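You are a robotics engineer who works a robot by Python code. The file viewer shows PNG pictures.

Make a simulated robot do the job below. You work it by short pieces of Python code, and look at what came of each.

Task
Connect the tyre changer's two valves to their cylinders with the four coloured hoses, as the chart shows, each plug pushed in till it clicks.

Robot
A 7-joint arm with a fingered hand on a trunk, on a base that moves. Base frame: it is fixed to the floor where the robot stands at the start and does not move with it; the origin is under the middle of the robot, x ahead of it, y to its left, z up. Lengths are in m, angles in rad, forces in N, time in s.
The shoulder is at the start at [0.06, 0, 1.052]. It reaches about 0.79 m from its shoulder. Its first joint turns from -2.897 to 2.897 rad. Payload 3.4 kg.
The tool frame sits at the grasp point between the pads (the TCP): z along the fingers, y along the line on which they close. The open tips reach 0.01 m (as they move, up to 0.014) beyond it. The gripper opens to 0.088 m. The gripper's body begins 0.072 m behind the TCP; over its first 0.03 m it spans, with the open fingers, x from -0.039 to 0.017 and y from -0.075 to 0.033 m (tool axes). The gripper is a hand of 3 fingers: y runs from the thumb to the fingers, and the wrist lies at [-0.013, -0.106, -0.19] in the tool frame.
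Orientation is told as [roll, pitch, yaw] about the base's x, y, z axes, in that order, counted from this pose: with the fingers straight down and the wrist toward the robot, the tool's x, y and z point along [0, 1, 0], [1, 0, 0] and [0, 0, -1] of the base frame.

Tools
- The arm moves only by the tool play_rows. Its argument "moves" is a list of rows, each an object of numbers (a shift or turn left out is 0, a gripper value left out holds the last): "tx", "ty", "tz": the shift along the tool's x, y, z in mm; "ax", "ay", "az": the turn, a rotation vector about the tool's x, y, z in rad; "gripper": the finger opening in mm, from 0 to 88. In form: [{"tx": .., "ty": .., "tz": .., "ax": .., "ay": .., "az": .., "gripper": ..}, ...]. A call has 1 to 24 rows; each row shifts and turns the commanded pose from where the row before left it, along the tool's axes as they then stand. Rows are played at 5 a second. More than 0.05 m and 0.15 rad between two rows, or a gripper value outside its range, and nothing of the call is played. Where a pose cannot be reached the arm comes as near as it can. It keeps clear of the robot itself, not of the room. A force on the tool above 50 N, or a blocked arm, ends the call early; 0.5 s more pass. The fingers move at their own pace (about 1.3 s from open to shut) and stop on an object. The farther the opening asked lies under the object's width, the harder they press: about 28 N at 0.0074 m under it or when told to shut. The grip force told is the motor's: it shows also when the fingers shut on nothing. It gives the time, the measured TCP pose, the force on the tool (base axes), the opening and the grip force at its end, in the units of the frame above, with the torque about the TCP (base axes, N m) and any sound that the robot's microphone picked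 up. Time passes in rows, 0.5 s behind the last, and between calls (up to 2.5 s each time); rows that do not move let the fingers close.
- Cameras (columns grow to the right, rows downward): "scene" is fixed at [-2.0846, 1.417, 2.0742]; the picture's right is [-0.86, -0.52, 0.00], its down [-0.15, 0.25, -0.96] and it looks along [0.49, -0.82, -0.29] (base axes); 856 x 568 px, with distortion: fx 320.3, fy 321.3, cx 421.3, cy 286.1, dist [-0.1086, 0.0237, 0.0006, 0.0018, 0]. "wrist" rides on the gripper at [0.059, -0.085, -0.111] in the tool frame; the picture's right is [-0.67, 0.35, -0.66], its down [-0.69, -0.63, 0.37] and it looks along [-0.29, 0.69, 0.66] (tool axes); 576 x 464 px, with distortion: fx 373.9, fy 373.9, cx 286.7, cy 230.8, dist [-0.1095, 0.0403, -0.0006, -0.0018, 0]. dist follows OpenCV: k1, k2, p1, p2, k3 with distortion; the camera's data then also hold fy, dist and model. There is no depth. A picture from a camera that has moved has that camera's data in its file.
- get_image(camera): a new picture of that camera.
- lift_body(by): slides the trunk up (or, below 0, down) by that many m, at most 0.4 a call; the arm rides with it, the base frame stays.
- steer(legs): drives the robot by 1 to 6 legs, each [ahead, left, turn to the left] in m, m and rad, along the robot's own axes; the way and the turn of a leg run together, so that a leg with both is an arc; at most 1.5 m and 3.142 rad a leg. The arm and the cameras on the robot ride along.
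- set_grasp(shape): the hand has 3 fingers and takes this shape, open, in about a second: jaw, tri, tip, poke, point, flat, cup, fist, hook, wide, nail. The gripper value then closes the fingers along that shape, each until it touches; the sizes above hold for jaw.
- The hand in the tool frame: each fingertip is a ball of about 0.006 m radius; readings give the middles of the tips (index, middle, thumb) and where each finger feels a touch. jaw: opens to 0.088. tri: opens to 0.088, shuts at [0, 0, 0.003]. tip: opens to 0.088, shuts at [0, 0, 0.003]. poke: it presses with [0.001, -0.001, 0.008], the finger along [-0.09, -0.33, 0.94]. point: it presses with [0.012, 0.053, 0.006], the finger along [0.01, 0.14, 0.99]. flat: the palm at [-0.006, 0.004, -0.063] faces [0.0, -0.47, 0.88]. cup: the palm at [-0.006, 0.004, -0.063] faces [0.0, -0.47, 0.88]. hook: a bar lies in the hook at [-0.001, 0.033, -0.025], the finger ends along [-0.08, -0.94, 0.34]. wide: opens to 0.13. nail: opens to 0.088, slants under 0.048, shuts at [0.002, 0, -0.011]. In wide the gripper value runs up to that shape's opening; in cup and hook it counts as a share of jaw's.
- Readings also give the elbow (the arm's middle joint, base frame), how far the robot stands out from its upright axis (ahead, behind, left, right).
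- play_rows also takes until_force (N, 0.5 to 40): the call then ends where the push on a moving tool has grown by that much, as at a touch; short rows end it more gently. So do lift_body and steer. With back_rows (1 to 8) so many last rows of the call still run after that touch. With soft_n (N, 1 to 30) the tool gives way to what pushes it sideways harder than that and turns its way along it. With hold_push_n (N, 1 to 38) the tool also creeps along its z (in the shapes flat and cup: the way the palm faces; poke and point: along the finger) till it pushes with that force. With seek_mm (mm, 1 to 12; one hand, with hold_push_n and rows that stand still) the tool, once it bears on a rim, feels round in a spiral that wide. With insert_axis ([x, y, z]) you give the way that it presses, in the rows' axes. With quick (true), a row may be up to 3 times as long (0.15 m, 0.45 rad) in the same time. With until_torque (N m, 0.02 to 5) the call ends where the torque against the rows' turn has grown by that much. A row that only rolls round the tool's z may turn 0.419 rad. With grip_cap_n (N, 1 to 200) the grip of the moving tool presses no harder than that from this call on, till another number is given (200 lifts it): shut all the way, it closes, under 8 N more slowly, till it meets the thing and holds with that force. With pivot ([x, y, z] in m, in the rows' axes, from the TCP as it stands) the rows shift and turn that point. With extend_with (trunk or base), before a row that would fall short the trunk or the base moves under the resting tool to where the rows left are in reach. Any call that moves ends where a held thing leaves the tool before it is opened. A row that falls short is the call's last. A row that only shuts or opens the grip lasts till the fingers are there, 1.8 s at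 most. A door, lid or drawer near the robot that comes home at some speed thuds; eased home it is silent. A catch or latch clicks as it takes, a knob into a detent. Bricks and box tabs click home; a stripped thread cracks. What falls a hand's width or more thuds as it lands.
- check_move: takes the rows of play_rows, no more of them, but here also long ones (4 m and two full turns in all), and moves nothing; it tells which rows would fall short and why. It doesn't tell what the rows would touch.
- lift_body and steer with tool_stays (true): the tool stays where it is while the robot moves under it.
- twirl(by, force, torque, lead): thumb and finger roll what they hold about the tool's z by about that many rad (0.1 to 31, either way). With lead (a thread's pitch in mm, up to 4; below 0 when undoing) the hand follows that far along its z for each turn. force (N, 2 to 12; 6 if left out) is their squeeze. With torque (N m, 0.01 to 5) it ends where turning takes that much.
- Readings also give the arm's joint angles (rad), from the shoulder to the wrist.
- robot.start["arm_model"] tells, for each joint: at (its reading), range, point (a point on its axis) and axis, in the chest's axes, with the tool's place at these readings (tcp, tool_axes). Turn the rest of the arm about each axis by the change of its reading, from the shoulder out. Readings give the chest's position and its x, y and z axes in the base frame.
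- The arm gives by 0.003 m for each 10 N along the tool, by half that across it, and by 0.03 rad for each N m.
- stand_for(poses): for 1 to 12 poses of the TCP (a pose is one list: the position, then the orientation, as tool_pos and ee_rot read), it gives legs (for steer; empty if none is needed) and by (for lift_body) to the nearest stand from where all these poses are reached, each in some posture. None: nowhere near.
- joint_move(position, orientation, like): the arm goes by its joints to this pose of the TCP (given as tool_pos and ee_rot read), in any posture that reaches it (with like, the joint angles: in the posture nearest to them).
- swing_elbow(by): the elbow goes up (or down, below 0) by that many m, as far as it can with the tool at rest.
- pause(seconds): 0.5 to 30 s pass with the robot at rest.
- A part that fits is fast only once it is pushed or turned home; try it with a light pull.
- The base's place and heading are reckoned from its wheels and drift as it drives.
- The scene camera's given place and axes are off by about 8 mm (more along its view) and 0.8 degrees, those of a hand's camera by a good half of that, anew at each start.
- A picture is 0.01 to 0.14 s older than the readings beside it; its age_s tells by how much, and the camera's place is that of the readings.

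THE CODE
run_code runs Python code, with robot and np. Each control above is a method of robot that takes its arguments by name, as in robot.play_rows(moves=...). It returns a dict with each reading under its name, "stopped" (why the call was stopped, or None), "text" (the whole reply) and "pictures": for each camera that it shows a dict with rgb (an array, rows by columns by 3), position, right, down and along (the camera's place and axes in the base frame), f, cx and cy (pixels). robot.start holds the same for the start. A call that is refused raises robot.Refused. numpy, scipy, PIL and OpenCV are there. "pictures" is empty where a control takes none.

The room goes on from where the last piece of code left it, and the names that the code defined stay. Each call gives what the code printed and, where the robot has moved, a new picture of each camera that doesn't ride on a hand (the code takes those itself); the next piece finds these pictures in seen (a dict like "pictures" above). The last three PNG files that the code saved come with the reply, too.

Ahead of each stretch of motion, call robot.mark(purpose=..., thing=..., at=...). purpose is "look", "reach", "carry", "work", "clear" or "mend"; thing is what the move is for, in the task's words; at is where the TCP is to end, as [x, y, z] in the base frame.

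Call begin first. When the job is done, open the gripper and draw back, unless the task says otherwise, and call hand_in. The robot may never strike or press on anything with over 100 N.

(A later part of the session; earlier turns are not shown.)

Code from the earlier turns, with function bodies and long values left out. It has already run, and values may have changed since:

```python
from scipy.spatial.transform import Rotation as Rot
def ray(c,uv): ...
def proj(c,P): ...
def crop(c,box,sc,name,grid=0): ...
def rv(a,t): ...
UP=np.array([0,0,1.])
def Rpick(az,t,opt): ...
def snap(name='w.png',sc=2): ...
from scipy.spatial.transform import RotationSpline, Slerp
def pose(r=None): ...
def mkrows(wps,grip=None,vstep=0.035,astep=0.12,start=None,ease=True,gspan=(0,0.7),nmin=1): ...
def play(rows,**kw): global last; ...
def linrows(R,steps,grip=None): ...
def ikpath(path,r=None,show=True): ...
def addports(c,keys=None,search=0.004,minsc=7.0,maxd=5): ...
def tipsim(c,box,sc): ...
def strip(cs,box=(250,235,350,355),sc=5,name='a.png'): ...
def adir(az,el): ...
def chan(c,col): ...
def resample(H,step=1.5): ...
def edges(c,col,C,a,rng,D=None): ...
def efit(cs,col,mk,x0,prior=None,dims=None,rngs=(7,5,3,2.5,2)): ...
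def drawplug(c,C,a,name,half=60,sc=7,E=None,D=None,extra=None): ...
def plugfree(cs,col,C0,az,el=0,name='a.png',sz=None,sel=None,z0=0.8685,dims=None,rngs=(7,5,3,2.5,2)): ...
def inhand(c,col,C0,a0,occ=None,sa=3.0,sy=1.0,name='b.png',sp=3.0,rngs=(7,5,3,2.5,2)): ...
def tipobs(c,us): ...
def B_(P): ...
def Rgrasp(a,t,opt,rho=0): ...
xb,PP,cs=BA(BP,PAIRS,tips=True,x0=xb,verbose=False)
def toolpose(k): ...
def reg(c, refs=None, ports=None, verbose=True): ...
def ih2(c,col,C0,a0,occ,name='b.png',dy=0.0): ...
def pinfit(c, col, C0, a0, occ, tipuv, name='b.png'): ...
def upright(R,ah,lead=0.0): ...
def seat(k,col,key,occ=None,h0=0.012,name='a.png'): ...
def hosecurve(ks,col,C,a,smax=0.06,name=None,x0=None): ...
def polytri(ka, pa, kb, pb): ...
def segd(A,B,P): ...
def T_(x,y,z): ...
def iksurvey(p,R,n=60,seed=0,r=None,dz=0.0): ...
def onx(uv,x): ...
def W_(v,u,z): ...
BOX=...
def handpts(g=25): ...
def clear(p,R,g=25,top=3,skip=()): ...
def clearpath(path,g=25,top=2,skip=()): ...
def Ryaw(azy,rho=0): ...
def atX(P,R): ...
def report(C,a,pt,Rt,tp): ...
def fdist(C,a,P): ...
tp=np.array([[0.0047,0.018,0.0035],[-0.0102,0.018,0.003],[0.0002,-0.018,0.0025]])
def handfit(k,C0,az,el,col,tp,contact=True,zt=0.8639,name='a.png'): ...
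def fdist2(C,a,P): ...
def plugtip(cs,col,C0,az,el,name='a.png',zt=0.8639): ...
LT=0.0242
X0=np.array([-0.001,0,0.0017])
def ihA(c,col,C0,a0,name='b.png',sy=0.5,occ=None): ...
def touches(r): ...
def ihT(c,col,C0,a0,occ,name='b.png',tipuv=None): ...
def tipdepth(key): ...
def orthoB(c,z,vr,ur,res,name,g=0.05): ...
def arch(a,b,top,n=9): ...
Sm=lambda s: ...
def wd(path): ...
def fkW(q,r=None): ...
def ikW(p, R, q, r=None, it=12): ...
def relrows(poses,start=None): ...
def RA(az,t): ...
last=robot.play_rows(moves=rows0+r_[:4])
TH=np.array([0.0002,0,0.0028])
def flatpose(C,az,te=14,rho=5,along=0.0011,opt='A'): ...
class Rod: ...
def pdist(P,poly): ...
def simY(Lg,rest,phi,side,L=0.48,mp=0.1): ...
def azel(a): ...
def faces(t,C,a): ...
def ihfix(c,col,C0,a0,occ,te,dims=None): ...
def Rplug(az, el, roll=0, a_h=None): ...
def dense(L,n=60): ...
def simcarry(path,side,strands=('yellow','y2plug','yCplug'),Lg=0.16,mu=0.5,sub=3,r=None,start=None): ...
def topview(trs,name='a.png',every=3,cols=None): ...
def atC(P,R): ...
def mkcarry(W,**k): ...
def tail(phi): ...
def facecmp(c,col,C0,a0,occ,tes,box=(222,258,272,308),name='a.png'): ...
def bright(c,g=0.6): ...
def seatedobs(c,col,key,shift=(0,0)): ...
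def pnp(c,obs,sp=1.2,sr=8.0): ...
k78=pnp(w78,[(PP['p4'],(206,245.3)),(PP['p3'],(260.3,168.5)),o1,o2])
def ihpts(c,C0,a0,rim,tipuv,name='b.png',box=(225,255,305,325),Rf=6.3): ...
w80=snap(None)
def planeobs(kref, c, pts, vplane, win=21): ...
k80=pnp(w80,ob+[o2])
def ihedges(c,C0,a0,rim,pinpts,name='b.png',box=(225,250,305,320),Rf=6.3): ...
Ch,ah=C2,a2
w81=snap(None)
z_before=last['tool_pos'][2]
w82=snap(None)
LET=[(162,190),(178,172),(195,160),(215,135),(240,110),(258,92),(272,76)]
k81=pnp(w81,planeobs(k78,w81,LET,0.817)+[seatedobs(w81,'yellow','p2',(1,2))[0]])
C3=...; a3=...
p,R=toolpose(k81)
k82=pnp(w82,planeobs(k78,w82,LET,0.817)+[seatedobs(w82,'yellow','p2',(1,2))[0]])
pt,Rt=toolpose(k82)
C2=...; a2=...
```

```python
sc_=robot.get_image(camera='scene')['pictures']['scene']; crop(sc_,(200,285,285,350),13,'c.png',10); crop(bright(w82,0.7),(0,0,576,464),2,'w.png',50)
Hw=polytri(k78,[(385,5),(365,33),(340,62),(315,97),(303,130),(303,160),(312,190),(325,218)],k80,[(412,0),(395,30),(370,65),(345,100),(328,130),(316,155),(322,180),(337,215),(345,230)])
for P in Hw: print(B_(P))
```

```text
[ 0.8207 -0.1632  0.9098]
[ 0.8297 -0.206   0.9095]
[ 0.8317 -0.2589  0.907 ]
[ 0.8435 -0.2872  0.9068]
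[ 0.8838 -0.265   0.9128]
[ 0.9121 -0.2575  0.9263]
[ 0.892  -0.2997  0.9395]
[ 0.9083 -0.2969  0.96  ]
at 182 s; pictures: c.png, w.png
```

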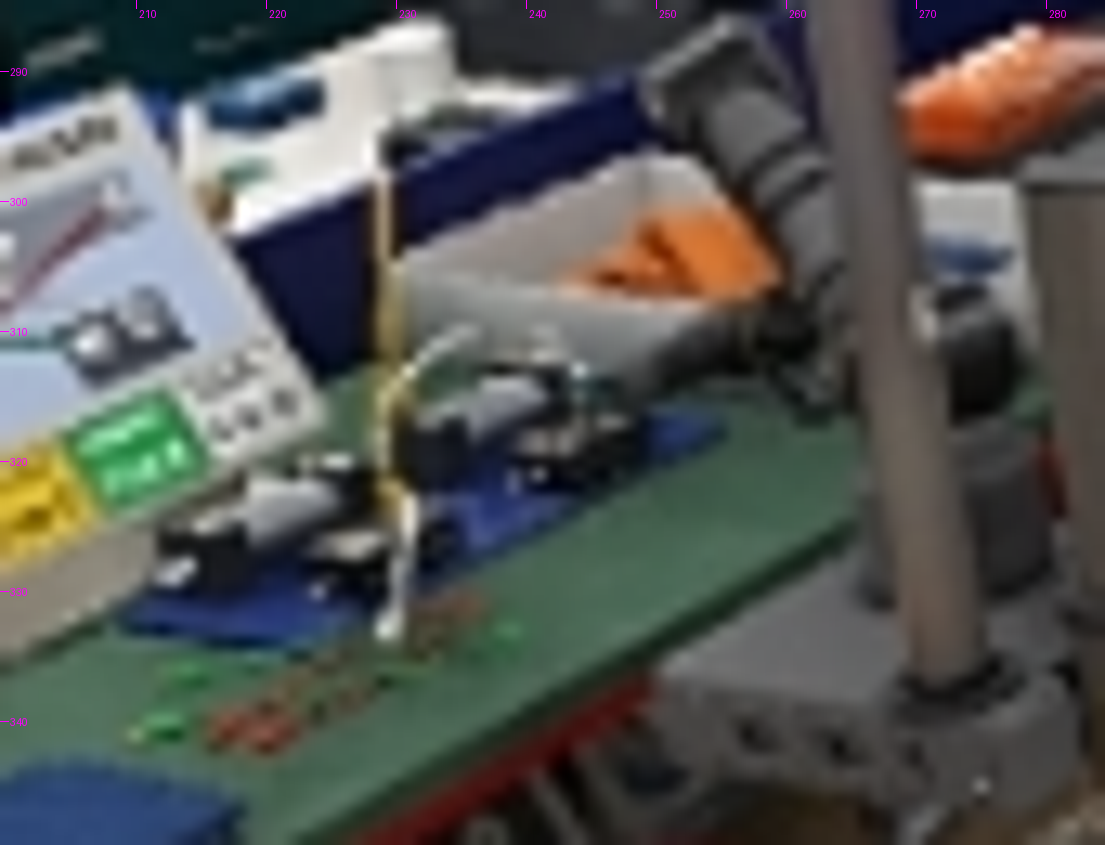

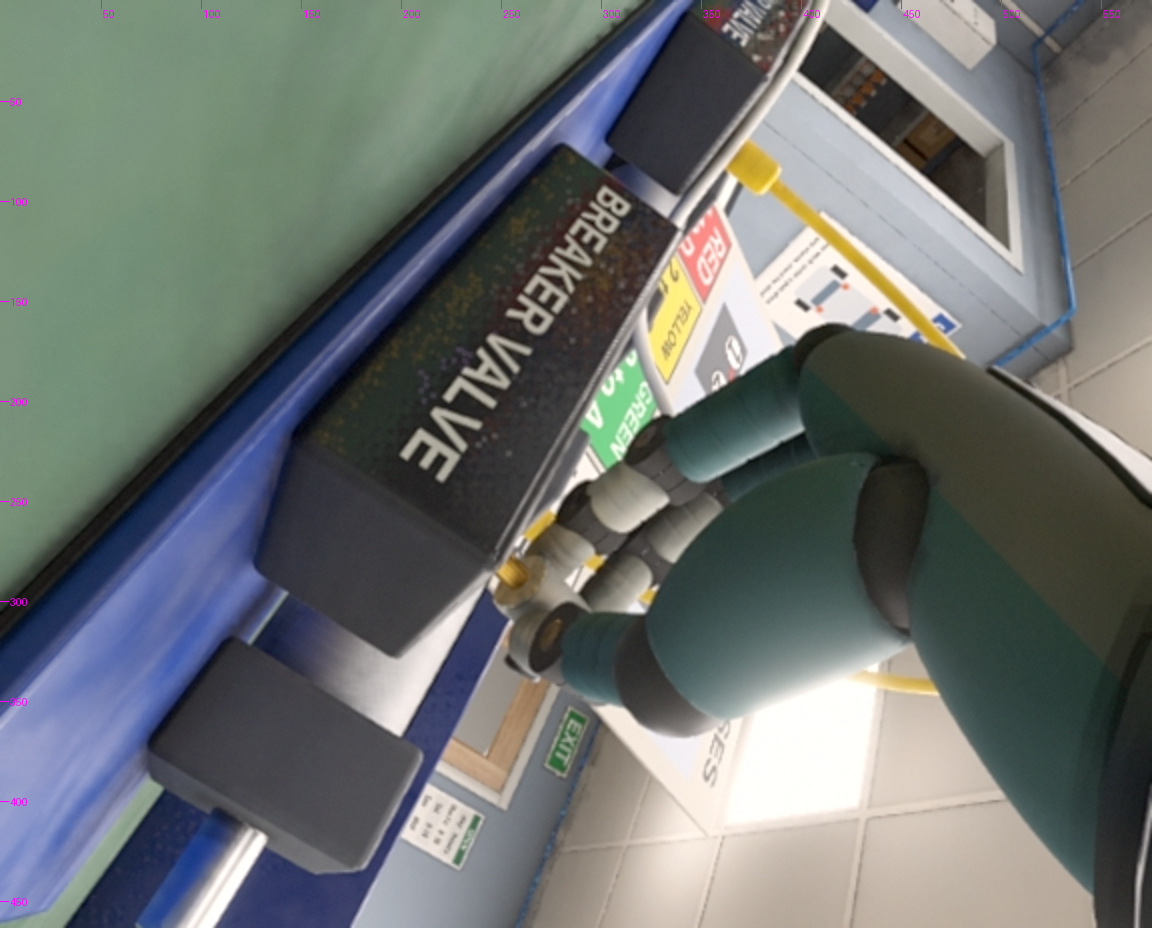

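```python
Ch,ah=C2,a2; print(azel(Rt@ah)); c0=pt+Rt@Ch; print(B_(c0))
Rs=lambda el:rv(np.cross(Rt@ah,UP)/np.linalg.norm(np.cross(Rt@ah,UP)),np.radians(el+65))@Rt
print(azel(Rs(-35)@ah))
wp=[atC(c0+W_(0.002,0,0.004),Rt),atC(W_(0.858,-0.40,0.941),Rs(-62)),atC(W_(0.82,-0.399,0.941),Rs(-52)),atC(W_(0.781,-0.397,0.915),Rs(-42)),atC(W_(0.765,-0.395,0.8795),Rs(-35))]
rows=mkrows(wp,start=(pt,Rt),vstep=0.016,astep=0.08); clearpath(mkrows.path,8,2); print([round(float(B_(p+R@(Ch+LT*ah))[2]),3) for p,R in mkrows.path]); print(robot.check_move(moves=rows)['text'].split('\n')[0])
```

```text
(-177, -65)
[ 0.8633 -0.3991  0.926 ]
(-177, -35)
[ 0.8594 -0.3981  0.9313] [(np.float64(10.3), 'table', 'cam'), (np.float64(15.8), 'V34', 'index')]
[ 0.8516 -0.3991  0.9406] [(np.float64(24.9), 'V34', 'index'), (np.float64(27.4), 'table', 'cam')]
[ 0.8381 -0.3991  0.9413] [(np.float64(25.4), 'V34', 'index'), (np.float64(35.2), 'tray', 'cam')]
[ 0.822  -0.3984  0.9415] [(np.float64(25.5), 'V34', 'index'), (np.float64(42.6), 'tray', 'cam')]
[ 0.8078 -0.3978  0.9406] [(np.float64(25.4), 'V34', 'index'), (np.float64(51.4), 'tray', 'cam')]
[ 0.7941 -0.3972  0.934 ] [(np.float64(26.1), 'V34', 'index'), (np.float64(56.3), 'plate', 'index')]
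[ 0.7819 -0.3966  0.9238] [(np.float64(30.5), 'V34', 'middle'), (np.float64(50.6), 'table', 'index')]
[ 0.773  -0.3958  0.9132] [(np.float64(31.3), 'V34', 'middle'), (np.float64(40.0), 'table', 'index')]
[ 0.766  -0.395   0.9009] [(np.float64(27.6), 'table', 'index'), (np.float64(35.0), 'V34', 'middle')]
[ 0.7614 -0.3944  0.8887] [(np.float64(15.4), 'table', 'index'), (np.float64(39.2), 'V34', 'middle')]
[ 0.7597 -0.394   0.8817] [(np.float64(8.4), 'table', 'index'), (np.float64(38.6), 'plate', 'middle')]
[0.91, 0.92, 0.921, 0.922, 0.921, 0.915, 0.906, 0.896, 0.884, 0.872, 0.866]
every row is in reach
at 182 s; pictures: scene
```

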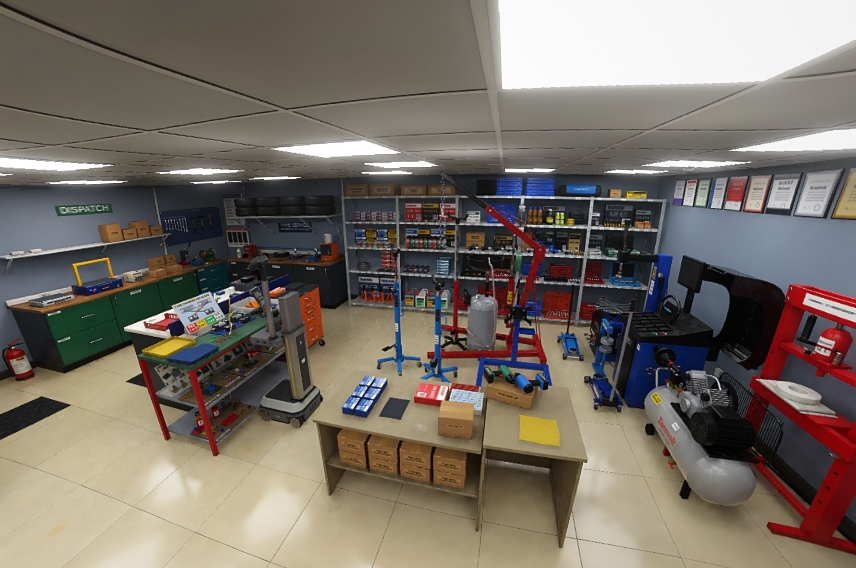

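```python
import inspect
print(BOX); print(tp, TH, X0)
c=snap('w83.png'); 
```

```text
{'table': ((0.592, 1.3), (-1, 1.2), (0.5, 0.8615)), 'chart': ((1.02, 1.15), (-0.309, 0.0), (0.86, 1.2)), 'plate': ((0.8105, 0.99), (-0.491, -0.056), (0.86, 0.868)), 'V12': ((0.818, 0.87), (-0.222, -0.127), (0.86, 0.9045)), 'V34': ((0.817, 0.87), (-0.421, -0.323), (0.86, 0.9047)), 'sp12': ((0.839, 0.849), (-0.127, -0.103), (0.883, 0.893)), 'sp34': ((0.839, 0.849), (-0.323, -0.302), (0.883, 0.893)), 'cylAB': ((0.914, 0.975), (-0.245, -0.096), (0.86, 0.9266)), 'cylCD': ((0.914, 0.975), (-0.45, -0.303), (0.86, 0.9266)), 'tray': ((0.7, 1.1), (-0.9, -0.546), (0.86, 0.946)), 'cloth': ((0.61, 0.83), (0.135, 0.45), (0.86, 0.885))}
[[ 0.0047  0.018   0.0035]
 [-0.0102  0.018   0.003 ]
 [ 0.0002 -0.018   0.0025]] [0.0002 0.     0.0028] [-0.001   0.      0.0017]
at 182 s; pictures: w83.png
```

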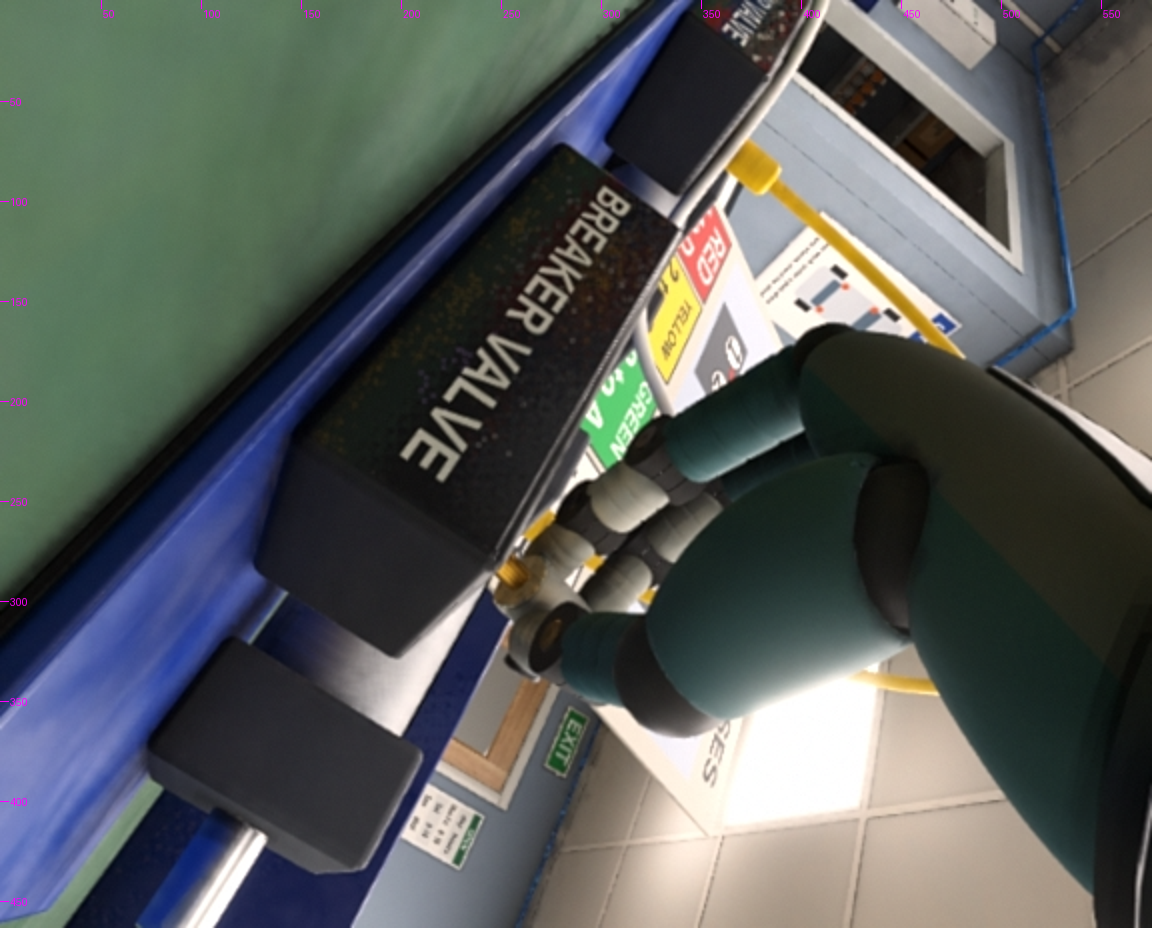

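```python
print(pose()[0], pt)
path=[]; p,R=pt.copy(),Rt.copy()
for r_ in rows:
    p=p+R@np.array([r_['tx'],r_['ty'],r_['tz']])*1e-3; R=R@Rot.from_rotvec([r_['ax'],r_['ay'],r_['az']]).as_matrix(); path.append((p,R))
    print(B_(p+R@Ch), azel(R@ah), 'tip', B_(p+R@(Ch+LT*ah)), clear(p,R,12,2))
print(robot.check_move(moves=rows)['text'])
```

```text
[ 0.9336 -0.1451  0.9252] [ 0.93415892 -0.14627266  0.9252715 ]
[ 0.8651 -0.3991  0.932 ] (-177, -65) tip [ 0.8547 -0.3996  0.9101] [(np.float64(10.3), 'table', 'cam'), (np.float64(15.8), 'V34', 'index')]
[ 0.8573 -0.4     0.941 ] (-177, -62) tip [ 0.8458 -0.4006  0.9197] [(np.float64(25.0), 'V34', 'index'), (np.float64(27.4), 'table', 'cam')]
[ 0.8438 -0.4     0.9413] (-177, -58) tip [ 0.831  -0.4007  0.9208] [(np.float64(25.4), 'V34', 'index'), (np.float64(35.2), 'tray', 'cam')]
[ 0.8277 -0.3993  0.9412] (-177, -54) tip [ 0.8135 -0.4001  0.9216] [(np.float64(25.5), 'V34', 'index'), (np.float64(42.6), 'tray', 'cam')]
[ 0.8135 -0.3987  0.9399] (-177, -50) tip [ 0.7981 -0.3995  0.9213] [(np.float64(25.4), 'V34', 'index'), (np.float64(51.4), 'tray', 'cam')]
[ 0.7998 -0.3982  0.9329] (-177, -47) tip [ 0.7834 -0.399   0.9152] [(np.float64(26.0), 'V34', 'index'), (np.float64(56.2), 'plate', 'index')]
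[ 0.7875 -0.3975  0.9224] (-177, -44) tip [ 0.7702 -0.3984  0.9056] [(np.float64(30.3), 'V34', 'middle'), (np.float64(50.6), 'table', 'index')]
[ 0.7785 -0.3967  0.9116] (-177, -41) tip [ 0.7603 -0.3977  0.8957] [(np.float64(31.1), 'V34', 'middle'), (np.float64(39.9), 'table', 'index')]
[ 0.7714 -0.396   0.899 ] (-177, -38) tip [ 0.7525 -0.3969  0.884 ] [(np.float64(27.5), 'table', 'index'), (np.float64(34.8), 'V34', 'middle')]
[ 0.7668 -0.3954  0.8866] (-177, -36) tip [ 0.7473 -0.3963  0.8723] [(np.float64(15.3), 'table', 'index'), (np.float64(39.1), 'V34', 'middle')]
[ 0.765  -0.395   0.8795] (-177, -35) tip [ 0.7452 -0.396   0.8656] [(np.float64(8.3), 'table', 'index'), (np.float64(38.4), 'plate', 'middle')]
every row is in reach
fingertips at the last pose, as now bent (base frame): [[0.834, -0.16, 0.874], [0.843, -0.158, 0.887], [0.84, -0.179, 0.88]]
at 182 s; pictures: scene
```

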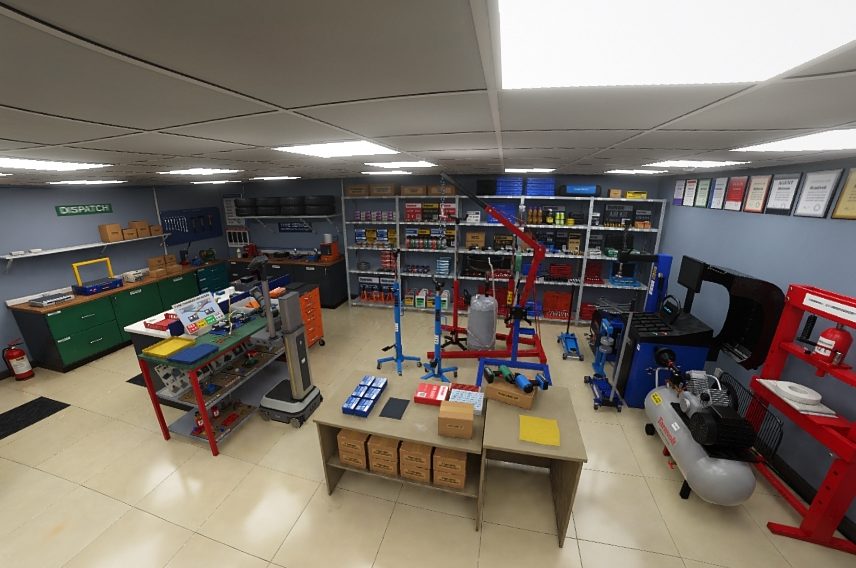

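```python
robot.mark(purpose='mend',thing='white hose plug',at=[float(x) for x in wp[-1][0]])
play(rows,until_force=5)
print(touches(last))
c84=snap('w84.png')
```

```text
stopped stopped in row 5: the held thing left the tool; the commanded pose is now the measured one
time_s 184.8
tool_pos [0.9051, -0.1546, 0.9412]
ee_rot [-1.17, -0.013, 1.75]
contact_force [-0.1, -0.7, 0.1]
moment [0.01, -0.04, 0.0]
finger_gap 0.0
grasp_force 0.2
fingertips [[0.0049, 0.0012, 0.0028], [-0.0087, 0.0034, 0.0036], [-0.0002, -0.0079, 0.003]]
joint angles [0.12, 0.627, -0.695, 2.044, -1.321, -1.482, -0.639]
elbow [0.6122, -0.1251, 1.2469]
   joints allow a turn about the tool's z of: [6.283, -5.585]
   robot x, y, heading: [0.383, -0.1507, 0.276]
   chest position: [0.3794, -0.148, 1.0513]
   stopped in row 5: the held thing left the tool; the commanded pose is now the measured one
[None, None, None]
at 185 s; pictures: scene, w84.png
```

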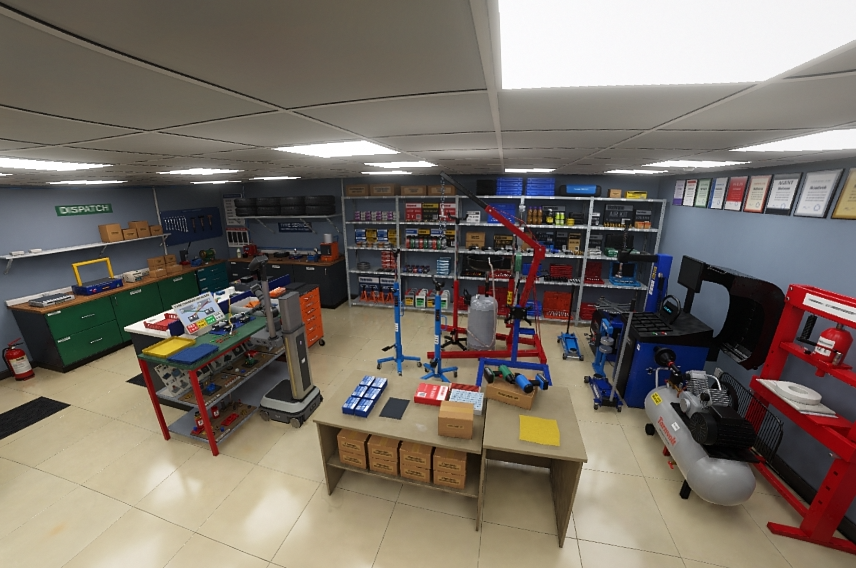

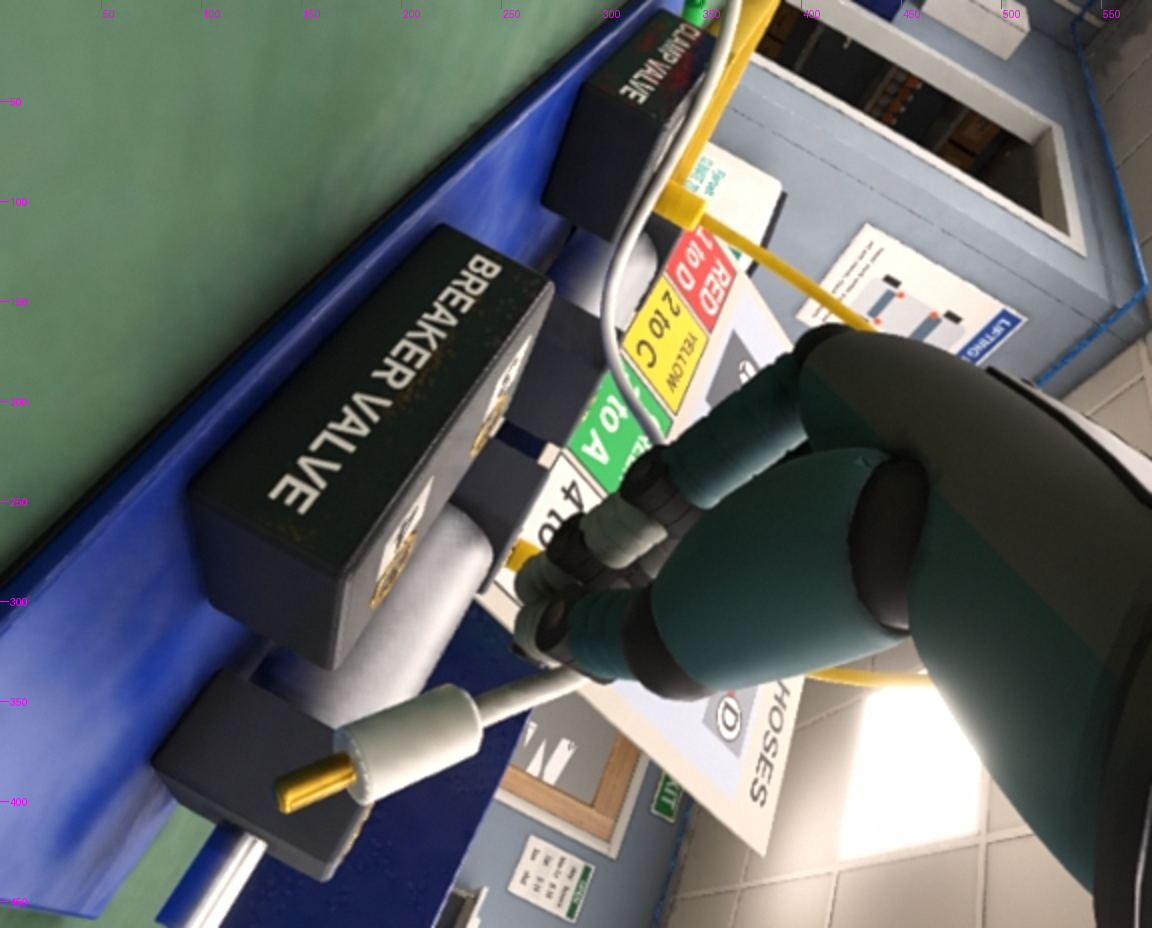

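```python
addports(c84,['p3','p4'],maxd=12); k84=reg(c84); p84,R84=toolpose(k84)
print('cam',B_(k84['position']),'tcp',B_(p84))
d=np.hypot(228-232,343-383)
for dist in (0.09,0.1,0.11,0.12,0.13):
    print(dist,B_(k84['position']+ray(k84,np.array([205.,371.]))*dist))
crop(c84,(100,200,400,440),4,'b.png',20)
s=seen['scene']; crop(s,(200,285,285,350),12,'c.png')
```

```text
p3 [244.3 211.3] [ 3.9 -2.4] 7.95 7.3 False
p4 [204.5 269.1] [ 12.9 -17.9] 0.0 8.4 False
reg [ 0.  -0.3 -0.8 -3.1  0.3 -1.6] [88, 86] 0 tool [ 0.9061 -0.1546  0.9411] read [ 0.9051 -0.1546  0.9412]
cam [ 0.692  -0.4733  0.9271] tcp [ 0.8284 -0.3983  0.9411]
0.09 [ 0.7791 -0.4507  0.9275]
0.1 [ 0.7888 -0.4482  0.9276]
0.11 [ 0.7985 -0.4456  0.9276]
0.12 [ 0.8081 -0.4431  0.9276]
0.13 [ 0.8178 -0.4406  0.9277]
at 185 s; pictures: b.png, c.png
```

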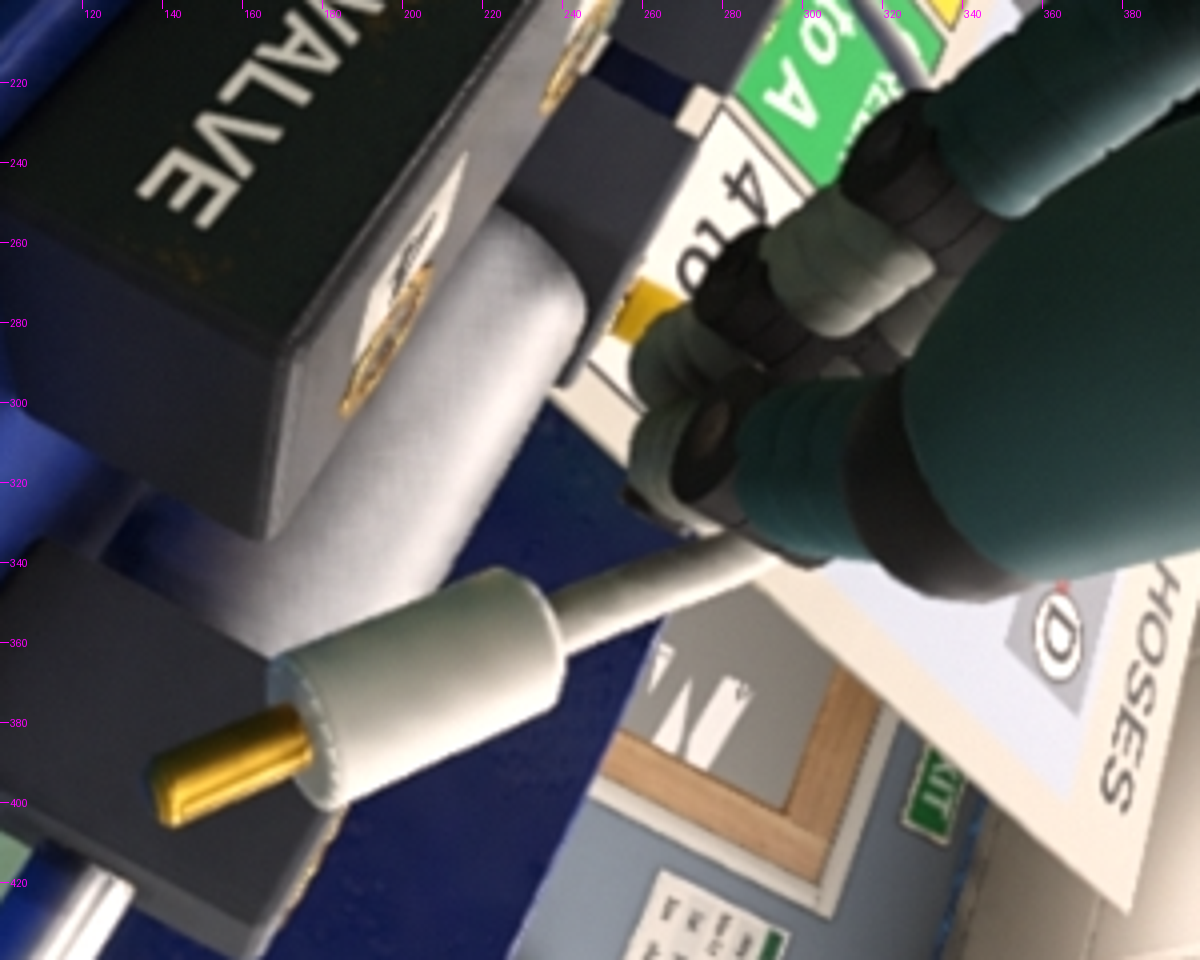

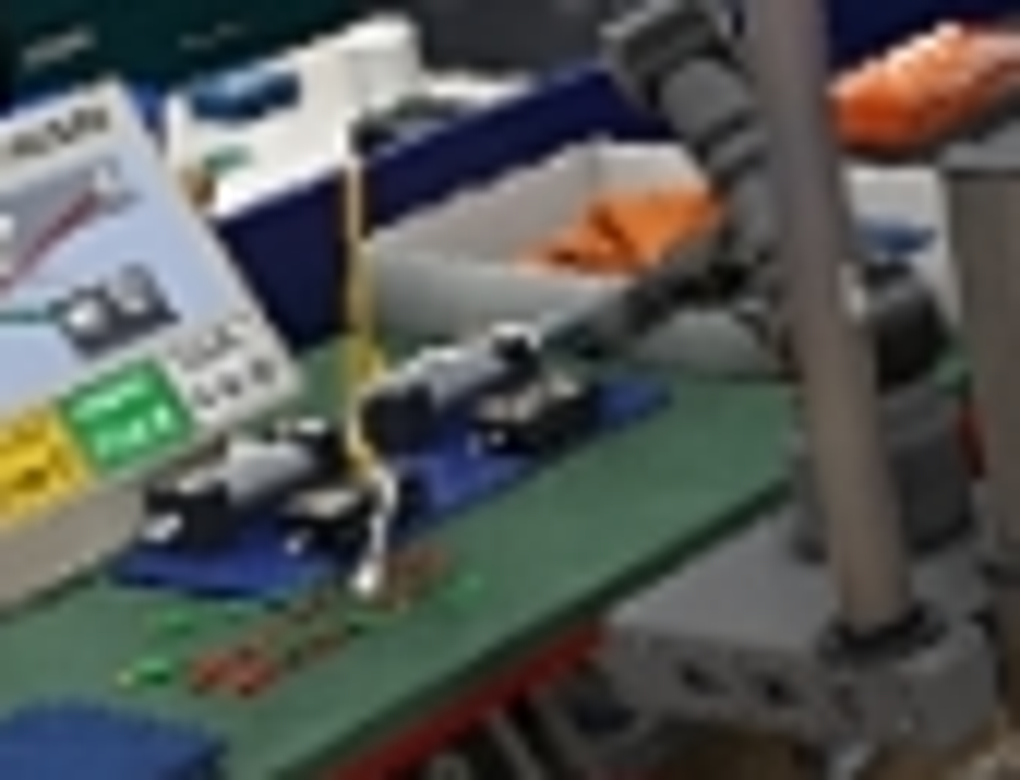

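```python
C0=k84['position']+ray(k84,np.array([205.,371.]))*0.133
best=[]
for az,el in ((-120,-50),(-140,-40),(-100,-55)):
    C,az_,el_=plugfree(k84,'white',C0,az+16,el,name='a.png'); print(B_(C),az_-16,el_, 'tip',B_(C+LT*adir(az_,el_)))
tips=np.array(last['fingertips']); print([B_(p84+R84@t) for t in tips])
```

```text
plug [ 0.9151 -0.1929  0.9277] az -95.1 el -33.4 err 0.248 []
[ 0.8265 -0.4377  0.9277] -111.0821650220021 -33.35475377547061 tip [ 0.8192 -0.4565  0.9144]
plug [ 0.9151 -0.1929  0.9277] az -95.1 el -33.3 err 0.249 []
[ 0.8265 -0.4376  0.9277] -111.06759938358913 -33.338401903715 tip [ 0.8192 -0.4565  0.9144]
plug [ 0.9151 -0.1929  0.9277] az -95.0 el -33.4 err 0.245 []
[ 0.8265 -0.4376  0.9277] -111.00495114831375 -33.38488464410812 tip [ 0.8192 -0.4565  0.9144]
[array([ 0.8291, -0.3971,  0.9355]), array([ 0.8354, -0.3957,  0.9477]), array([ 0.8304, -0.4064,  0.94  ])]
at 185 s; pictures: a.png
```

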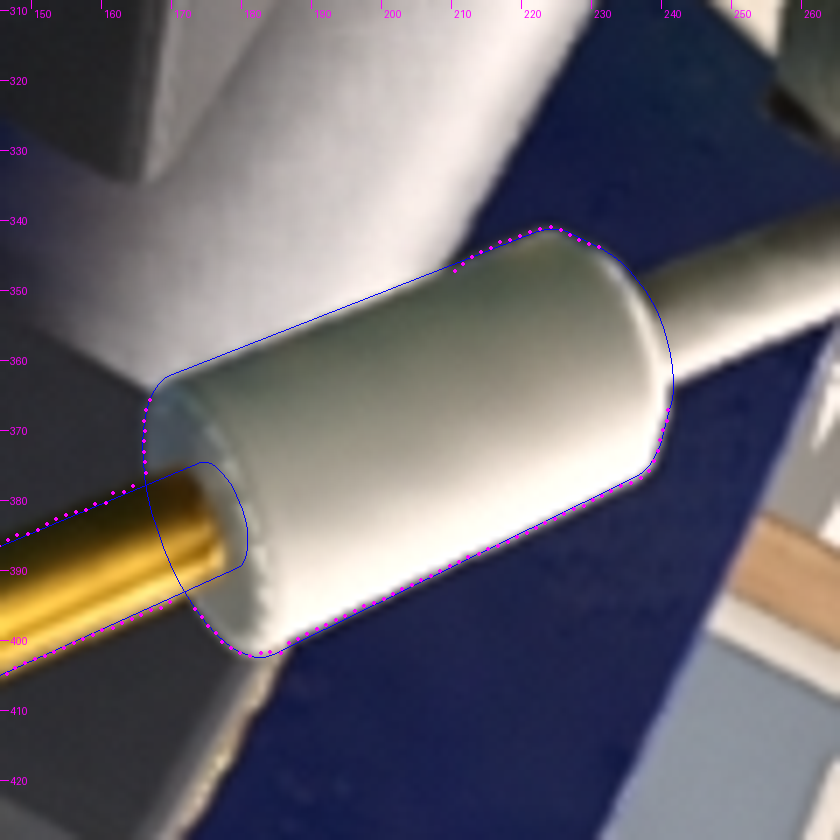

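```python
Cw,aw=C,adir(az_,el_)
for s_ in (0.012,0.02,0.03,0.04,0.05,0.06,0.07):
    P=Cw-s_*aw; print(s_,B_(P),((R84.T@(P-p84))*1e3).round(1),proj(k84,P).round(0))
# hose further back, depth by its width
from scipy.ndimage import map_coordinates
g=c84['rgb'].astype(float)
crop(c84,(280,0,400,240),5,'b.png',20)
for uv in [(330,220),(317,200),(306,175),(305,150),(313,120),(330,90),(348,58),(362,25),(367,2)]:
    print(uv,[tuple(B_(k84['position']+ray(k84,np.array(uv,float))*d).round(3)) for d in (0.2,0.25,0.3)])
```

```text
0.012 [ 0.8301 -0.4283  0.9343] [  4.  -29.7   6.8] [233. 357.]
0.02 [ 0.8325 -0.4221  0.9387] [ -0.7 -23.2   6.7] [249. 350.]
0.03 [ 0.8354 -0.4143  0.9443] [ -6.5 -15.1   6.6] [268. 342.]
0.04 [ 0.8384 -0.4065  0.9498] [-12.3  -7.    6.5] [284. 334.]
0.05 [ 0.8414 -0.3987  0.9553] [-18.2   1.1   6.4] [300. 327.]
0.06 [ 0.8444 -0.3909  0.9608] [-24.    9.3   6.4] [314. 321.]
0.07 [ 0.8474 -0.3831  0.9663] [-29.8  17.4   6.3] [327. 315.]
(330, 220) [(np.float64(0.837), np.float64(-0.337), np.float64(0.948)), (np.float64(0.874), np.float64(-0.303), np.float64(0.953)), (np.float64(0.91), np.float64(-0.269), np.float64(0.958))]
(317, 200) [(np.float64(0.834), np.float64(-0.332), np.float64(0.936)), (np.float64(0.869), np.float64(-0.297), np.float64(0.939)), (np.float64(0.905), np.float64(-0.262), np.float64(0.941))]
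(306, 175) [(np.float64(0.828), np.float64(-0.326), np.float64(0.925)), (np.float64(0.862), np.float64(-0.29), np.float64(0.924)), (np.float64(0.895), np.float64(-0.253), np.float64(0.924))]
(305, 150) [(np.float64(0.819), np.float64(-0.319), np.float64(0.918)), (np.float64(0.851), np.float64(-0.281), np.float64(0.916)), (np.float64(0.882), np.float64(-0.242), np.float64(0.914))]
(313, 120) [(np.float64(0.807), np.float64(-0.31), np.float64(0.914)), (np.float64(0.835), np.float64(-0.269), np.float64(0.911)), (np.float64(0.864), np.float64(-0.228), np.float64(0.908))]
(330, 90) [(np.float64(0.792), np.float64(-0.301), np.float64(0.915)), (np.float64(0.817), np.float64(-0.258), np.float64(0.912)), (np.float64(0.842), np.float64(-0.214), np.float64(0.909))]
(348, 58) [(np.float64(0.777), np.float64(-0.293), np.float64(0.915)), (np.float64(0.798), np.float64(-0.248), np.float64(0.912)), (np.float64(0.819), np.float64(-0.202), np.float64(0.91))]
(362, 25) [(np.float64(0.762), np.float64(-0.286), np.float64(0.914)), (np.float64(0.78), np.float64(-0.24), np.float64(0.911)), (np.float64(0.797), np.float64(-0.193), np.float64(0.908))]
(367, 2) [(np.float64(0.753), np.float64(-0.284), np.float64(0.911)), (np.float64(0.768), np.float64(-0.236), np.float64(0.907)), (np.float64(0.784), np.float64(-0.189), np.float64(0.903))]
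at 185 s; pictures: b.png
```

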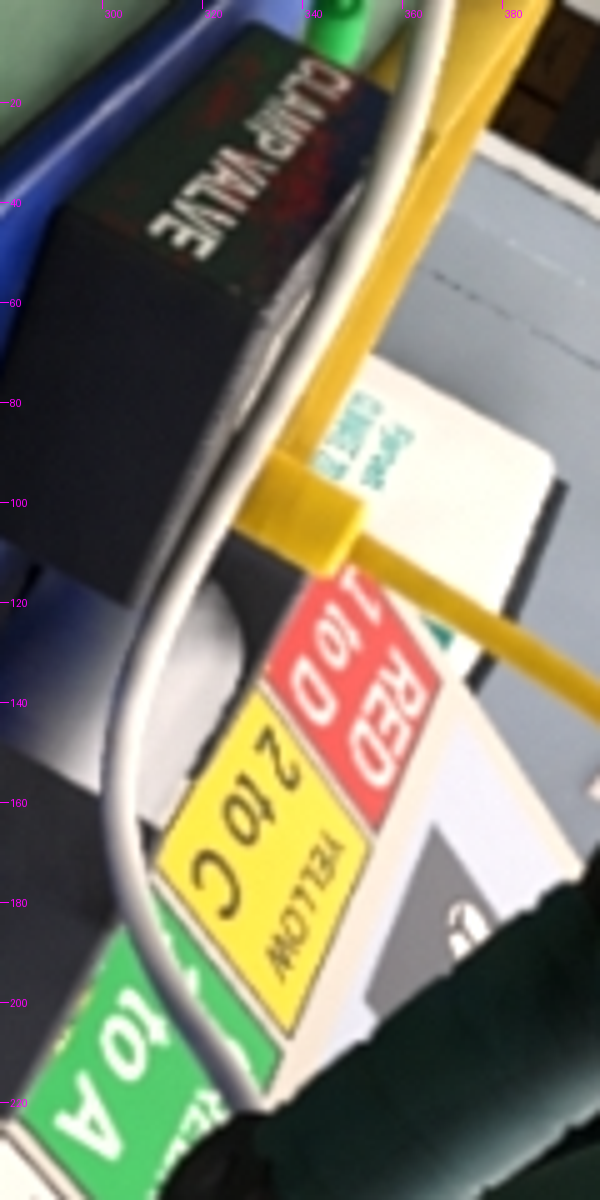

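```python
print(azel(R84[:,2]),azel(R84[:,0]),azel(R84[:,1]))
an=adir(-105+16,-15); Cn=W_(0.84,-0.456,0.902)
RgB=Rgrasp(an,45,'B',0); print(azel(RgB[:,2]),azel(RgB[:,0]),azel(RgB[:,1]))
Ra=Rpick(180+16,-25,'A'); Rb_=Rpick(185+16,-5,'A')
wp=[(W_(0.834,-0.400,0.925),Ra),(W_(0.824,-0.402,0.927),Rb_)]
# what the turn to option B needs
print(np.degrees(Rot.from_matrix(Rb_.T@RgB).magnitude()))
pv=Cn-RgB[:,2]*0.04
Rm=Slerp([0,1],Rot.from_matrix([Rb_,RgB]))(0.3).as_matrix()
wp+=[(W_(0.812,-0.41,0.95),Rm),(pv,RgB)]
rows=mkrows(wp,start=(p84,R84),vstep=0.02,astep=0.125); path=mkrows.path
print(len(rows)); ikpath(path); clearpath(path,12); wd(path)
print(robot.check_move(moves=rows[:24])['text'])
```

```text
(-5, -23) (-187, -67) (84, 1)
(-105, -60) (75, -30) (-15, 0)
111.89111756587103
27
[ 0.23  0.57 -0.55  2.02 -1.42 -1.37 -0.59] 0.0 0.0 elbow [ 0.6  -0.14  1.26] wrist [ 0.76 -0.29  1.03]
[ 0.28  0.54 -0.49  1.97 -1.54 -1.3  -0.46] 0.0 0.0 elbow [ 0.6  -0.15  1.26] wrist [ 0.78 -0.29  1.05]
[ 0.29  0.54 -0.47  1.9  -1.66 -1.26 -0.29] 0.0 0.0 elbow [ 0.6  -0.15  1.26] wrist [ 0.8  -0.29  1.06]
[ 0.26  0.56 -0.49  1.81 -1.77 -1.26 -0.13] 0.0 0.0 elbow [ 0.6  -0.15  1.26] wrist [ 0.81 -0.29  1.07]
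[ 0.22  0.6  -0.53  1.72 -1.86 -1.29  0.03] 0.0 0.0 elbow [ 0.61 -0.14  1.25] wrist [ 0.83 -0.28  1.08]
[ 0.17  0.66 -0.58  1.62 -1.93 -1.36  0.18] 0.0 0.0 elbow [ 0.62 -0.13  1.24] wrist [ 0.86 -0.28  1.09]
[ 0.14  0.73 -0.63  1.5  -1.98 -1.44  0.31] 0.0 0.0 elbow [ 0.63 -0.13  1.23] wrist [ 0.88 -0.27  1.1 ]
[ 0.13  0.8  -0.67  1.38 -2.03 -1.53  0.43] 0.0 0.0 elbow [ 0.64 -0.12  1.21] wrist [ 0.9  -0.27  1.11]
[ 0.14  0.86 -0.68  1.26 -2.09 -1.63  0.53] 0.0 0.0 elbow [ 0.65 -0.12  1.2 ] wrist [ 0.92 -0.26  1.12]
[ 0.16  0.92 -0.67  1.14 -2.13 -1.71  0.63] 0.0 0.0 elbow [ 0.66 -0.13  1.19] wrist [ 0.94 -0.26  1.12]
[ 0.1   0.85 -0.72  1.27 -2.1  -1.63  0.66] 0.0 0.0 elbow [ 0.65 -0.12  1.2 ] wrist [ 0.92 -0.26  1.12]
[ 0.04  0.79 -0.79  1.38 -2.06 -1.55  0.69] 0.0 0.0 elbow [ 0.64 -0.11  1.22] wrist [ 0.9  -0.26  1.13]
[-0.04  0.74 -0.86  1.49 -2.02 -1.48  0.74] 0.0 0.0 elbow [ 0.63 -0.1   1.23] wrist [ 0.88 -0.26  1.14]
[-0.12  0.7  -0.95  1.58 -1.98 -1.4   0.78] 0.0 0.0 elbow [ 0.62 -0.09  1.24] wrist [ 0.86 -0.26  1.15]
[-0.21  0.67 -1.03  1.66 -1.93 -1.32  0.82] 0.0 0.0 elbow [ 0.61 -0.07  1.24] wrist [ 0.85 -0.25  1.15]
[-0.3   0.66 -1.11  1.74 -1.88 -1.24  0.87] 0.0 0.0 elbow [ 0.6  -0.06  1.25] wrist [ 0.83 -0.24  1.15]
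[-0.4   0.66 -1.19  1.81 -1.82 -1.16  0.92] 0.0 0.0 elbow [ 0.59 -0.05  1.25] wrist [ 0.82 -0.23  1.15]
[-0.48  0.67 -1.26  1.87 -1.77 -1.07  0.98] 0.0 0.0 elbow [ 0.58 -0.04  1.25] wrist [ 0.81 -0.22  1.15]
[-0.57  0.68 -1.32  1.91 -1.73 -0.99  1.05] 0.0 0.0 elbow [ 0.58 -0.03  1.25] wrist [ 0.81 -0.21  1.14]
[-0.64  0.71 -1.36  1.95 -1.68 -0.91  1.12] 0.0 0.0 elbow [ 0.57 -0.01  1.24] wrist [ 0.8  -0.2   1.14]
[-0.71  0.74 -1.4   1.98 -1.65 -0.82  1.22] 0.0 0.0 elbow [ 0.57 -0.    1.24] wrist [ 0.8  -0.18  1.14]
[-0.76  0.79 -1.43  1.99 -1.62 -0.75  1.32] 0.0 0.0 elbow [0.56 0.01 1.23] wrist [ 0.8  -0.17  1.13]
[-0.8   0.85 -1.44  1.99 -1.62 -0.68  1.46] 0.0 0.0 elbow [0.56 0.03 1.22] wrist [ 0.8  -0.15  1.13]
[-0.83  0.93 -1.46  1.98 -1.63 -0.63  1.62] 0.0 0.0 elbow [0.56 0.04 1.2 ] wrist [ 0.8  -0.14  1.12]
[-0.85  1.04 -1.49  1.95 -1.65 -0.61  1.82] 0.0 0.0 elbow [0.57 0.06 1.18] wrist [ 0.81 -0.12  1.12]
[-0.86  1.16 -1.52  1.91 -1.68 -0.62  2.01] 0.0 0.0 elbow [0.57 0.07 1.15] wrist [ 0.82 -0.11  1.11]
[-0.86  1.23 -1.54  1.89 -1.7  -0.65  2.11] 0.0 0.0 elbow [0.57 0.08 1.14] wrist [ 0.83 -0.1   1.11]
[ 0.8295 -0.3986  0.939 ] [(np.float64(23.0), 'V34', 'index'), (np.float64(38.8), 'tray', 'cam')]
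[ 0.8312 -0.3991  0.9354] [(np.float64(19.3), 'V34', 'index'), (np.float64(35.1), 'tray', 'cam')]
[ 0.8326 -0.3995  0.9317] [(np.float64(15.6), 'V34', 'index'), (np.float64(32.4), 'tray', 'cam')]
[ 0.8334 -0.3998  0.9288] [(np.float64(12.8), 'V34', 'index'), (np.float64(33.8), 'tray', 'cam')]
[ 0.8338 -0.3999  0.9267] [(np.float64(10.8), 'V34', 'index'), (np.float64(39.2), 'tray', 'cam')]
[ 0.834  -0.4     0.9254] [(np.float64(9.8), 'V34', 'index'), (np.float64(46.5), 'plate', 'index')]
[ 0.834 -0.4    0.925] [(np.float64(9.7), 'V34', 'index'), (np.float64(46.4), 'plate', 'index')]
[ 0.8317 -0.4003  0.9253] [(np.float64(10.4), 'V34', 'index'), (np.float64(47.1), 'plate', 'index')]
[ 0.8274 -0.4011  0.9261] [(np.float64(11.5), 'V34', 'index'), (np.float64(48.2), 'plate', 'index')]
[ 0.8238 -0.4021  0.9271] [(np.float64(13.0), 'V34', 'index'), (np.float64(49.7), 'plate', 'index')]
[ 0.8208 -0.4034  0.9306] [(np.float64(16.1), 'V34', 'index'), (np.float64(52.8), 'plate', 'index')]
[ 0.8177 -0.405   0.9366] [(np.float64(21.8), 'V34', 'index'), (np.float64(58.5), 'plate', 'index')]
[ 0.8149 -0.4067  0.9433] [(np.float64(28.2), 'V34', 'index'), (np.float64(64.8), 'plate', 'index')]
[ 0.8129 -0.4085  0.9484] [(np.float64(33.1), 'V34', 'index'), (np.float64(69.6), 'plate', 'index')]
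[ 0.8119 -0.4103  0.95  ] [(np.float64(34.4), 'V34', 'index'), (np.float64(71.0), 'plate', 'index')]
[ 0.8118 -0.4121  0.95  ] [(np.float64(34.1), 'V34', 'index'), (np.float64(70.8), 'plate', 'index')]
[ 0.8122 -0.414   0.9499] [(np.float64(33.8), 'V34', 'index'), (np.float64(70.5), 'plate', 'index')]
[ 0.8132 -0.4161  0.9497] [(np.float64(33.5), 'V34', 'index'), (np.float64(70.2), 'plate', 'index')]
[ 0.8147 -0.4182  0.9494] [(np.float64(33.0), 'V34', 'index'), (np.float64(69.4), 'cylCD', 'middle')]
[ 0.8169 -0.4205  0.9488] [(np.float64(32.4), 'V34', 'index'), (np.float64(66.1), 'cylCD', 'middle')]
[ 0.8197 -0.4228  0.9479] [(np.float64(31.6), 'V34', 'index'), (np.float64(62.7), 'cylCD', 'middle')]
[ 0.823  -0.4253  0.9467] [(np.float64(30.4), 'V34', 'index'), (np.float64(58.6), 'cylCD', 'index')]
[ 0.8271 -0.4278  0.9452] [(np.float64(29.1), 'V34', 'index'), (np.float64(52.5), 'cylCD', 'index')]
[ 0.8318 -0.4304  0.9432] [(np.float64(27.8), 'V34', 'index'), (np.float64(46.2), 'cylCD', 'index')]
[ 0.8372 -0.4331  0.9407] [(np.float64(26.7), 'V34', 'index'), (np.float64(39.5), 'cylCD', 'index')]
[ 0.8423 -0.4354  0.9382] [(np.float64(26.0), 'V34', 'index'), (np.float64(33.6), 'cylCD', 'index')]
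[ 0.8452 -0.4367  0.9366] [(np.float64(25.7), 'V34', 'index'), (np.float64(30.3), 'cylCD', 'index')]
wrist-shoulder [0.365, 0.376, 0.392, 0.408, 0.427, 0.446, 0.466, 0.485, 0.504, 0.519, 0.502, 0.485, 0.469, 0.453, 0.438, 0.423, 0.41, 0.398, 0.388, 0.38, 0.374, 0.371, 0.371, 0.374, 0.38, 0.388, 0.393]
every row is in reach
fingertips at the last pose, as now bent (base frame): [[0.914, -0.182, 0.939], [0.918, -0.194, 0.944], [0.917, -0.187, 0.942]]
at 187 s; pictures: scene
```

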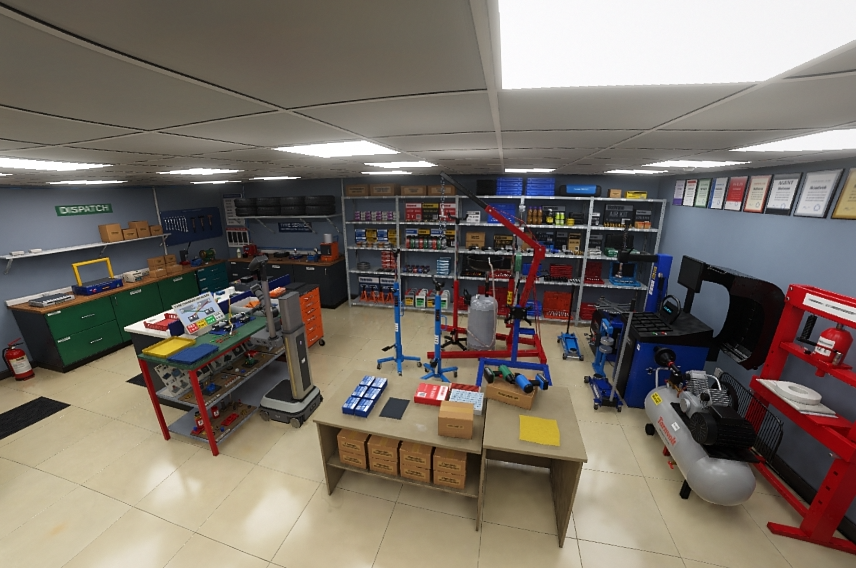

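```python
Ra=Rpick(180+16,-30,'A'); Rb_=Rpick(190+16,-12,'A')
wp=[(W_(0.833,-0.400,0.925),Ra),(W_(0.824,-0.402,0.926),Rb_)]
rows=mkrows(wp,start=(p84,R84),vstep=0.02,astep=0.11); print(len(rows)); clearpath(mkrows.path[-3:],12)
robot.mark(purpose='mend',thing='white hose',at=[float(x) for x in wp[-1][0]])
play(rows,until_force=5)
c85=snap('w85.png')
```

```text
12
[ 0.8284 -0.4011  0.9253] [(np.float64(10.2), 'V34', 'index'), (np.float64(46.9), 'plate', 'index')]
[ 0.8256 -0.4017  0.9257] [(np.float64(10.9), 'V34', 'index'), (np.float64(47.6), 'plate', 'index')]
[ 0.824 -0.402  0.926] [(np.float64(11.4), 'V34', 'index'), (np.float64(48.1), 'plate', 'index')]
stopped None
time_s 190.0
tool_pos [0.9023, -0.1598, 0.926]
ee_rot [-0.21, -0.002, 2.022]
contact_force [0.6, 0.3, -0.2]
moment [0.0, 0.01, 0.02]
finger_gap 0.0
grasp_force 22.1
fingertips [[0.0044, -0.0023, 0.0018], [-0.0088, -0.0011, 0.0038], [-0.0022, -0.0007, 0.0027]]
joint angles [0.096, 0.937, -0.792, 1.208, -2.023, -1.738, 0.415]
elbow [0.6624, -0.1148, 1.1866]
   joints allow a turn about the tool's z of: [5.411, -3.84]
   robot x, y, heading: [0.3829, -0.1507, 0.276]
   chest position: [0.3794, -0.1479, 1.0513]
at 190 s; pictures: scene, w85.png
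```

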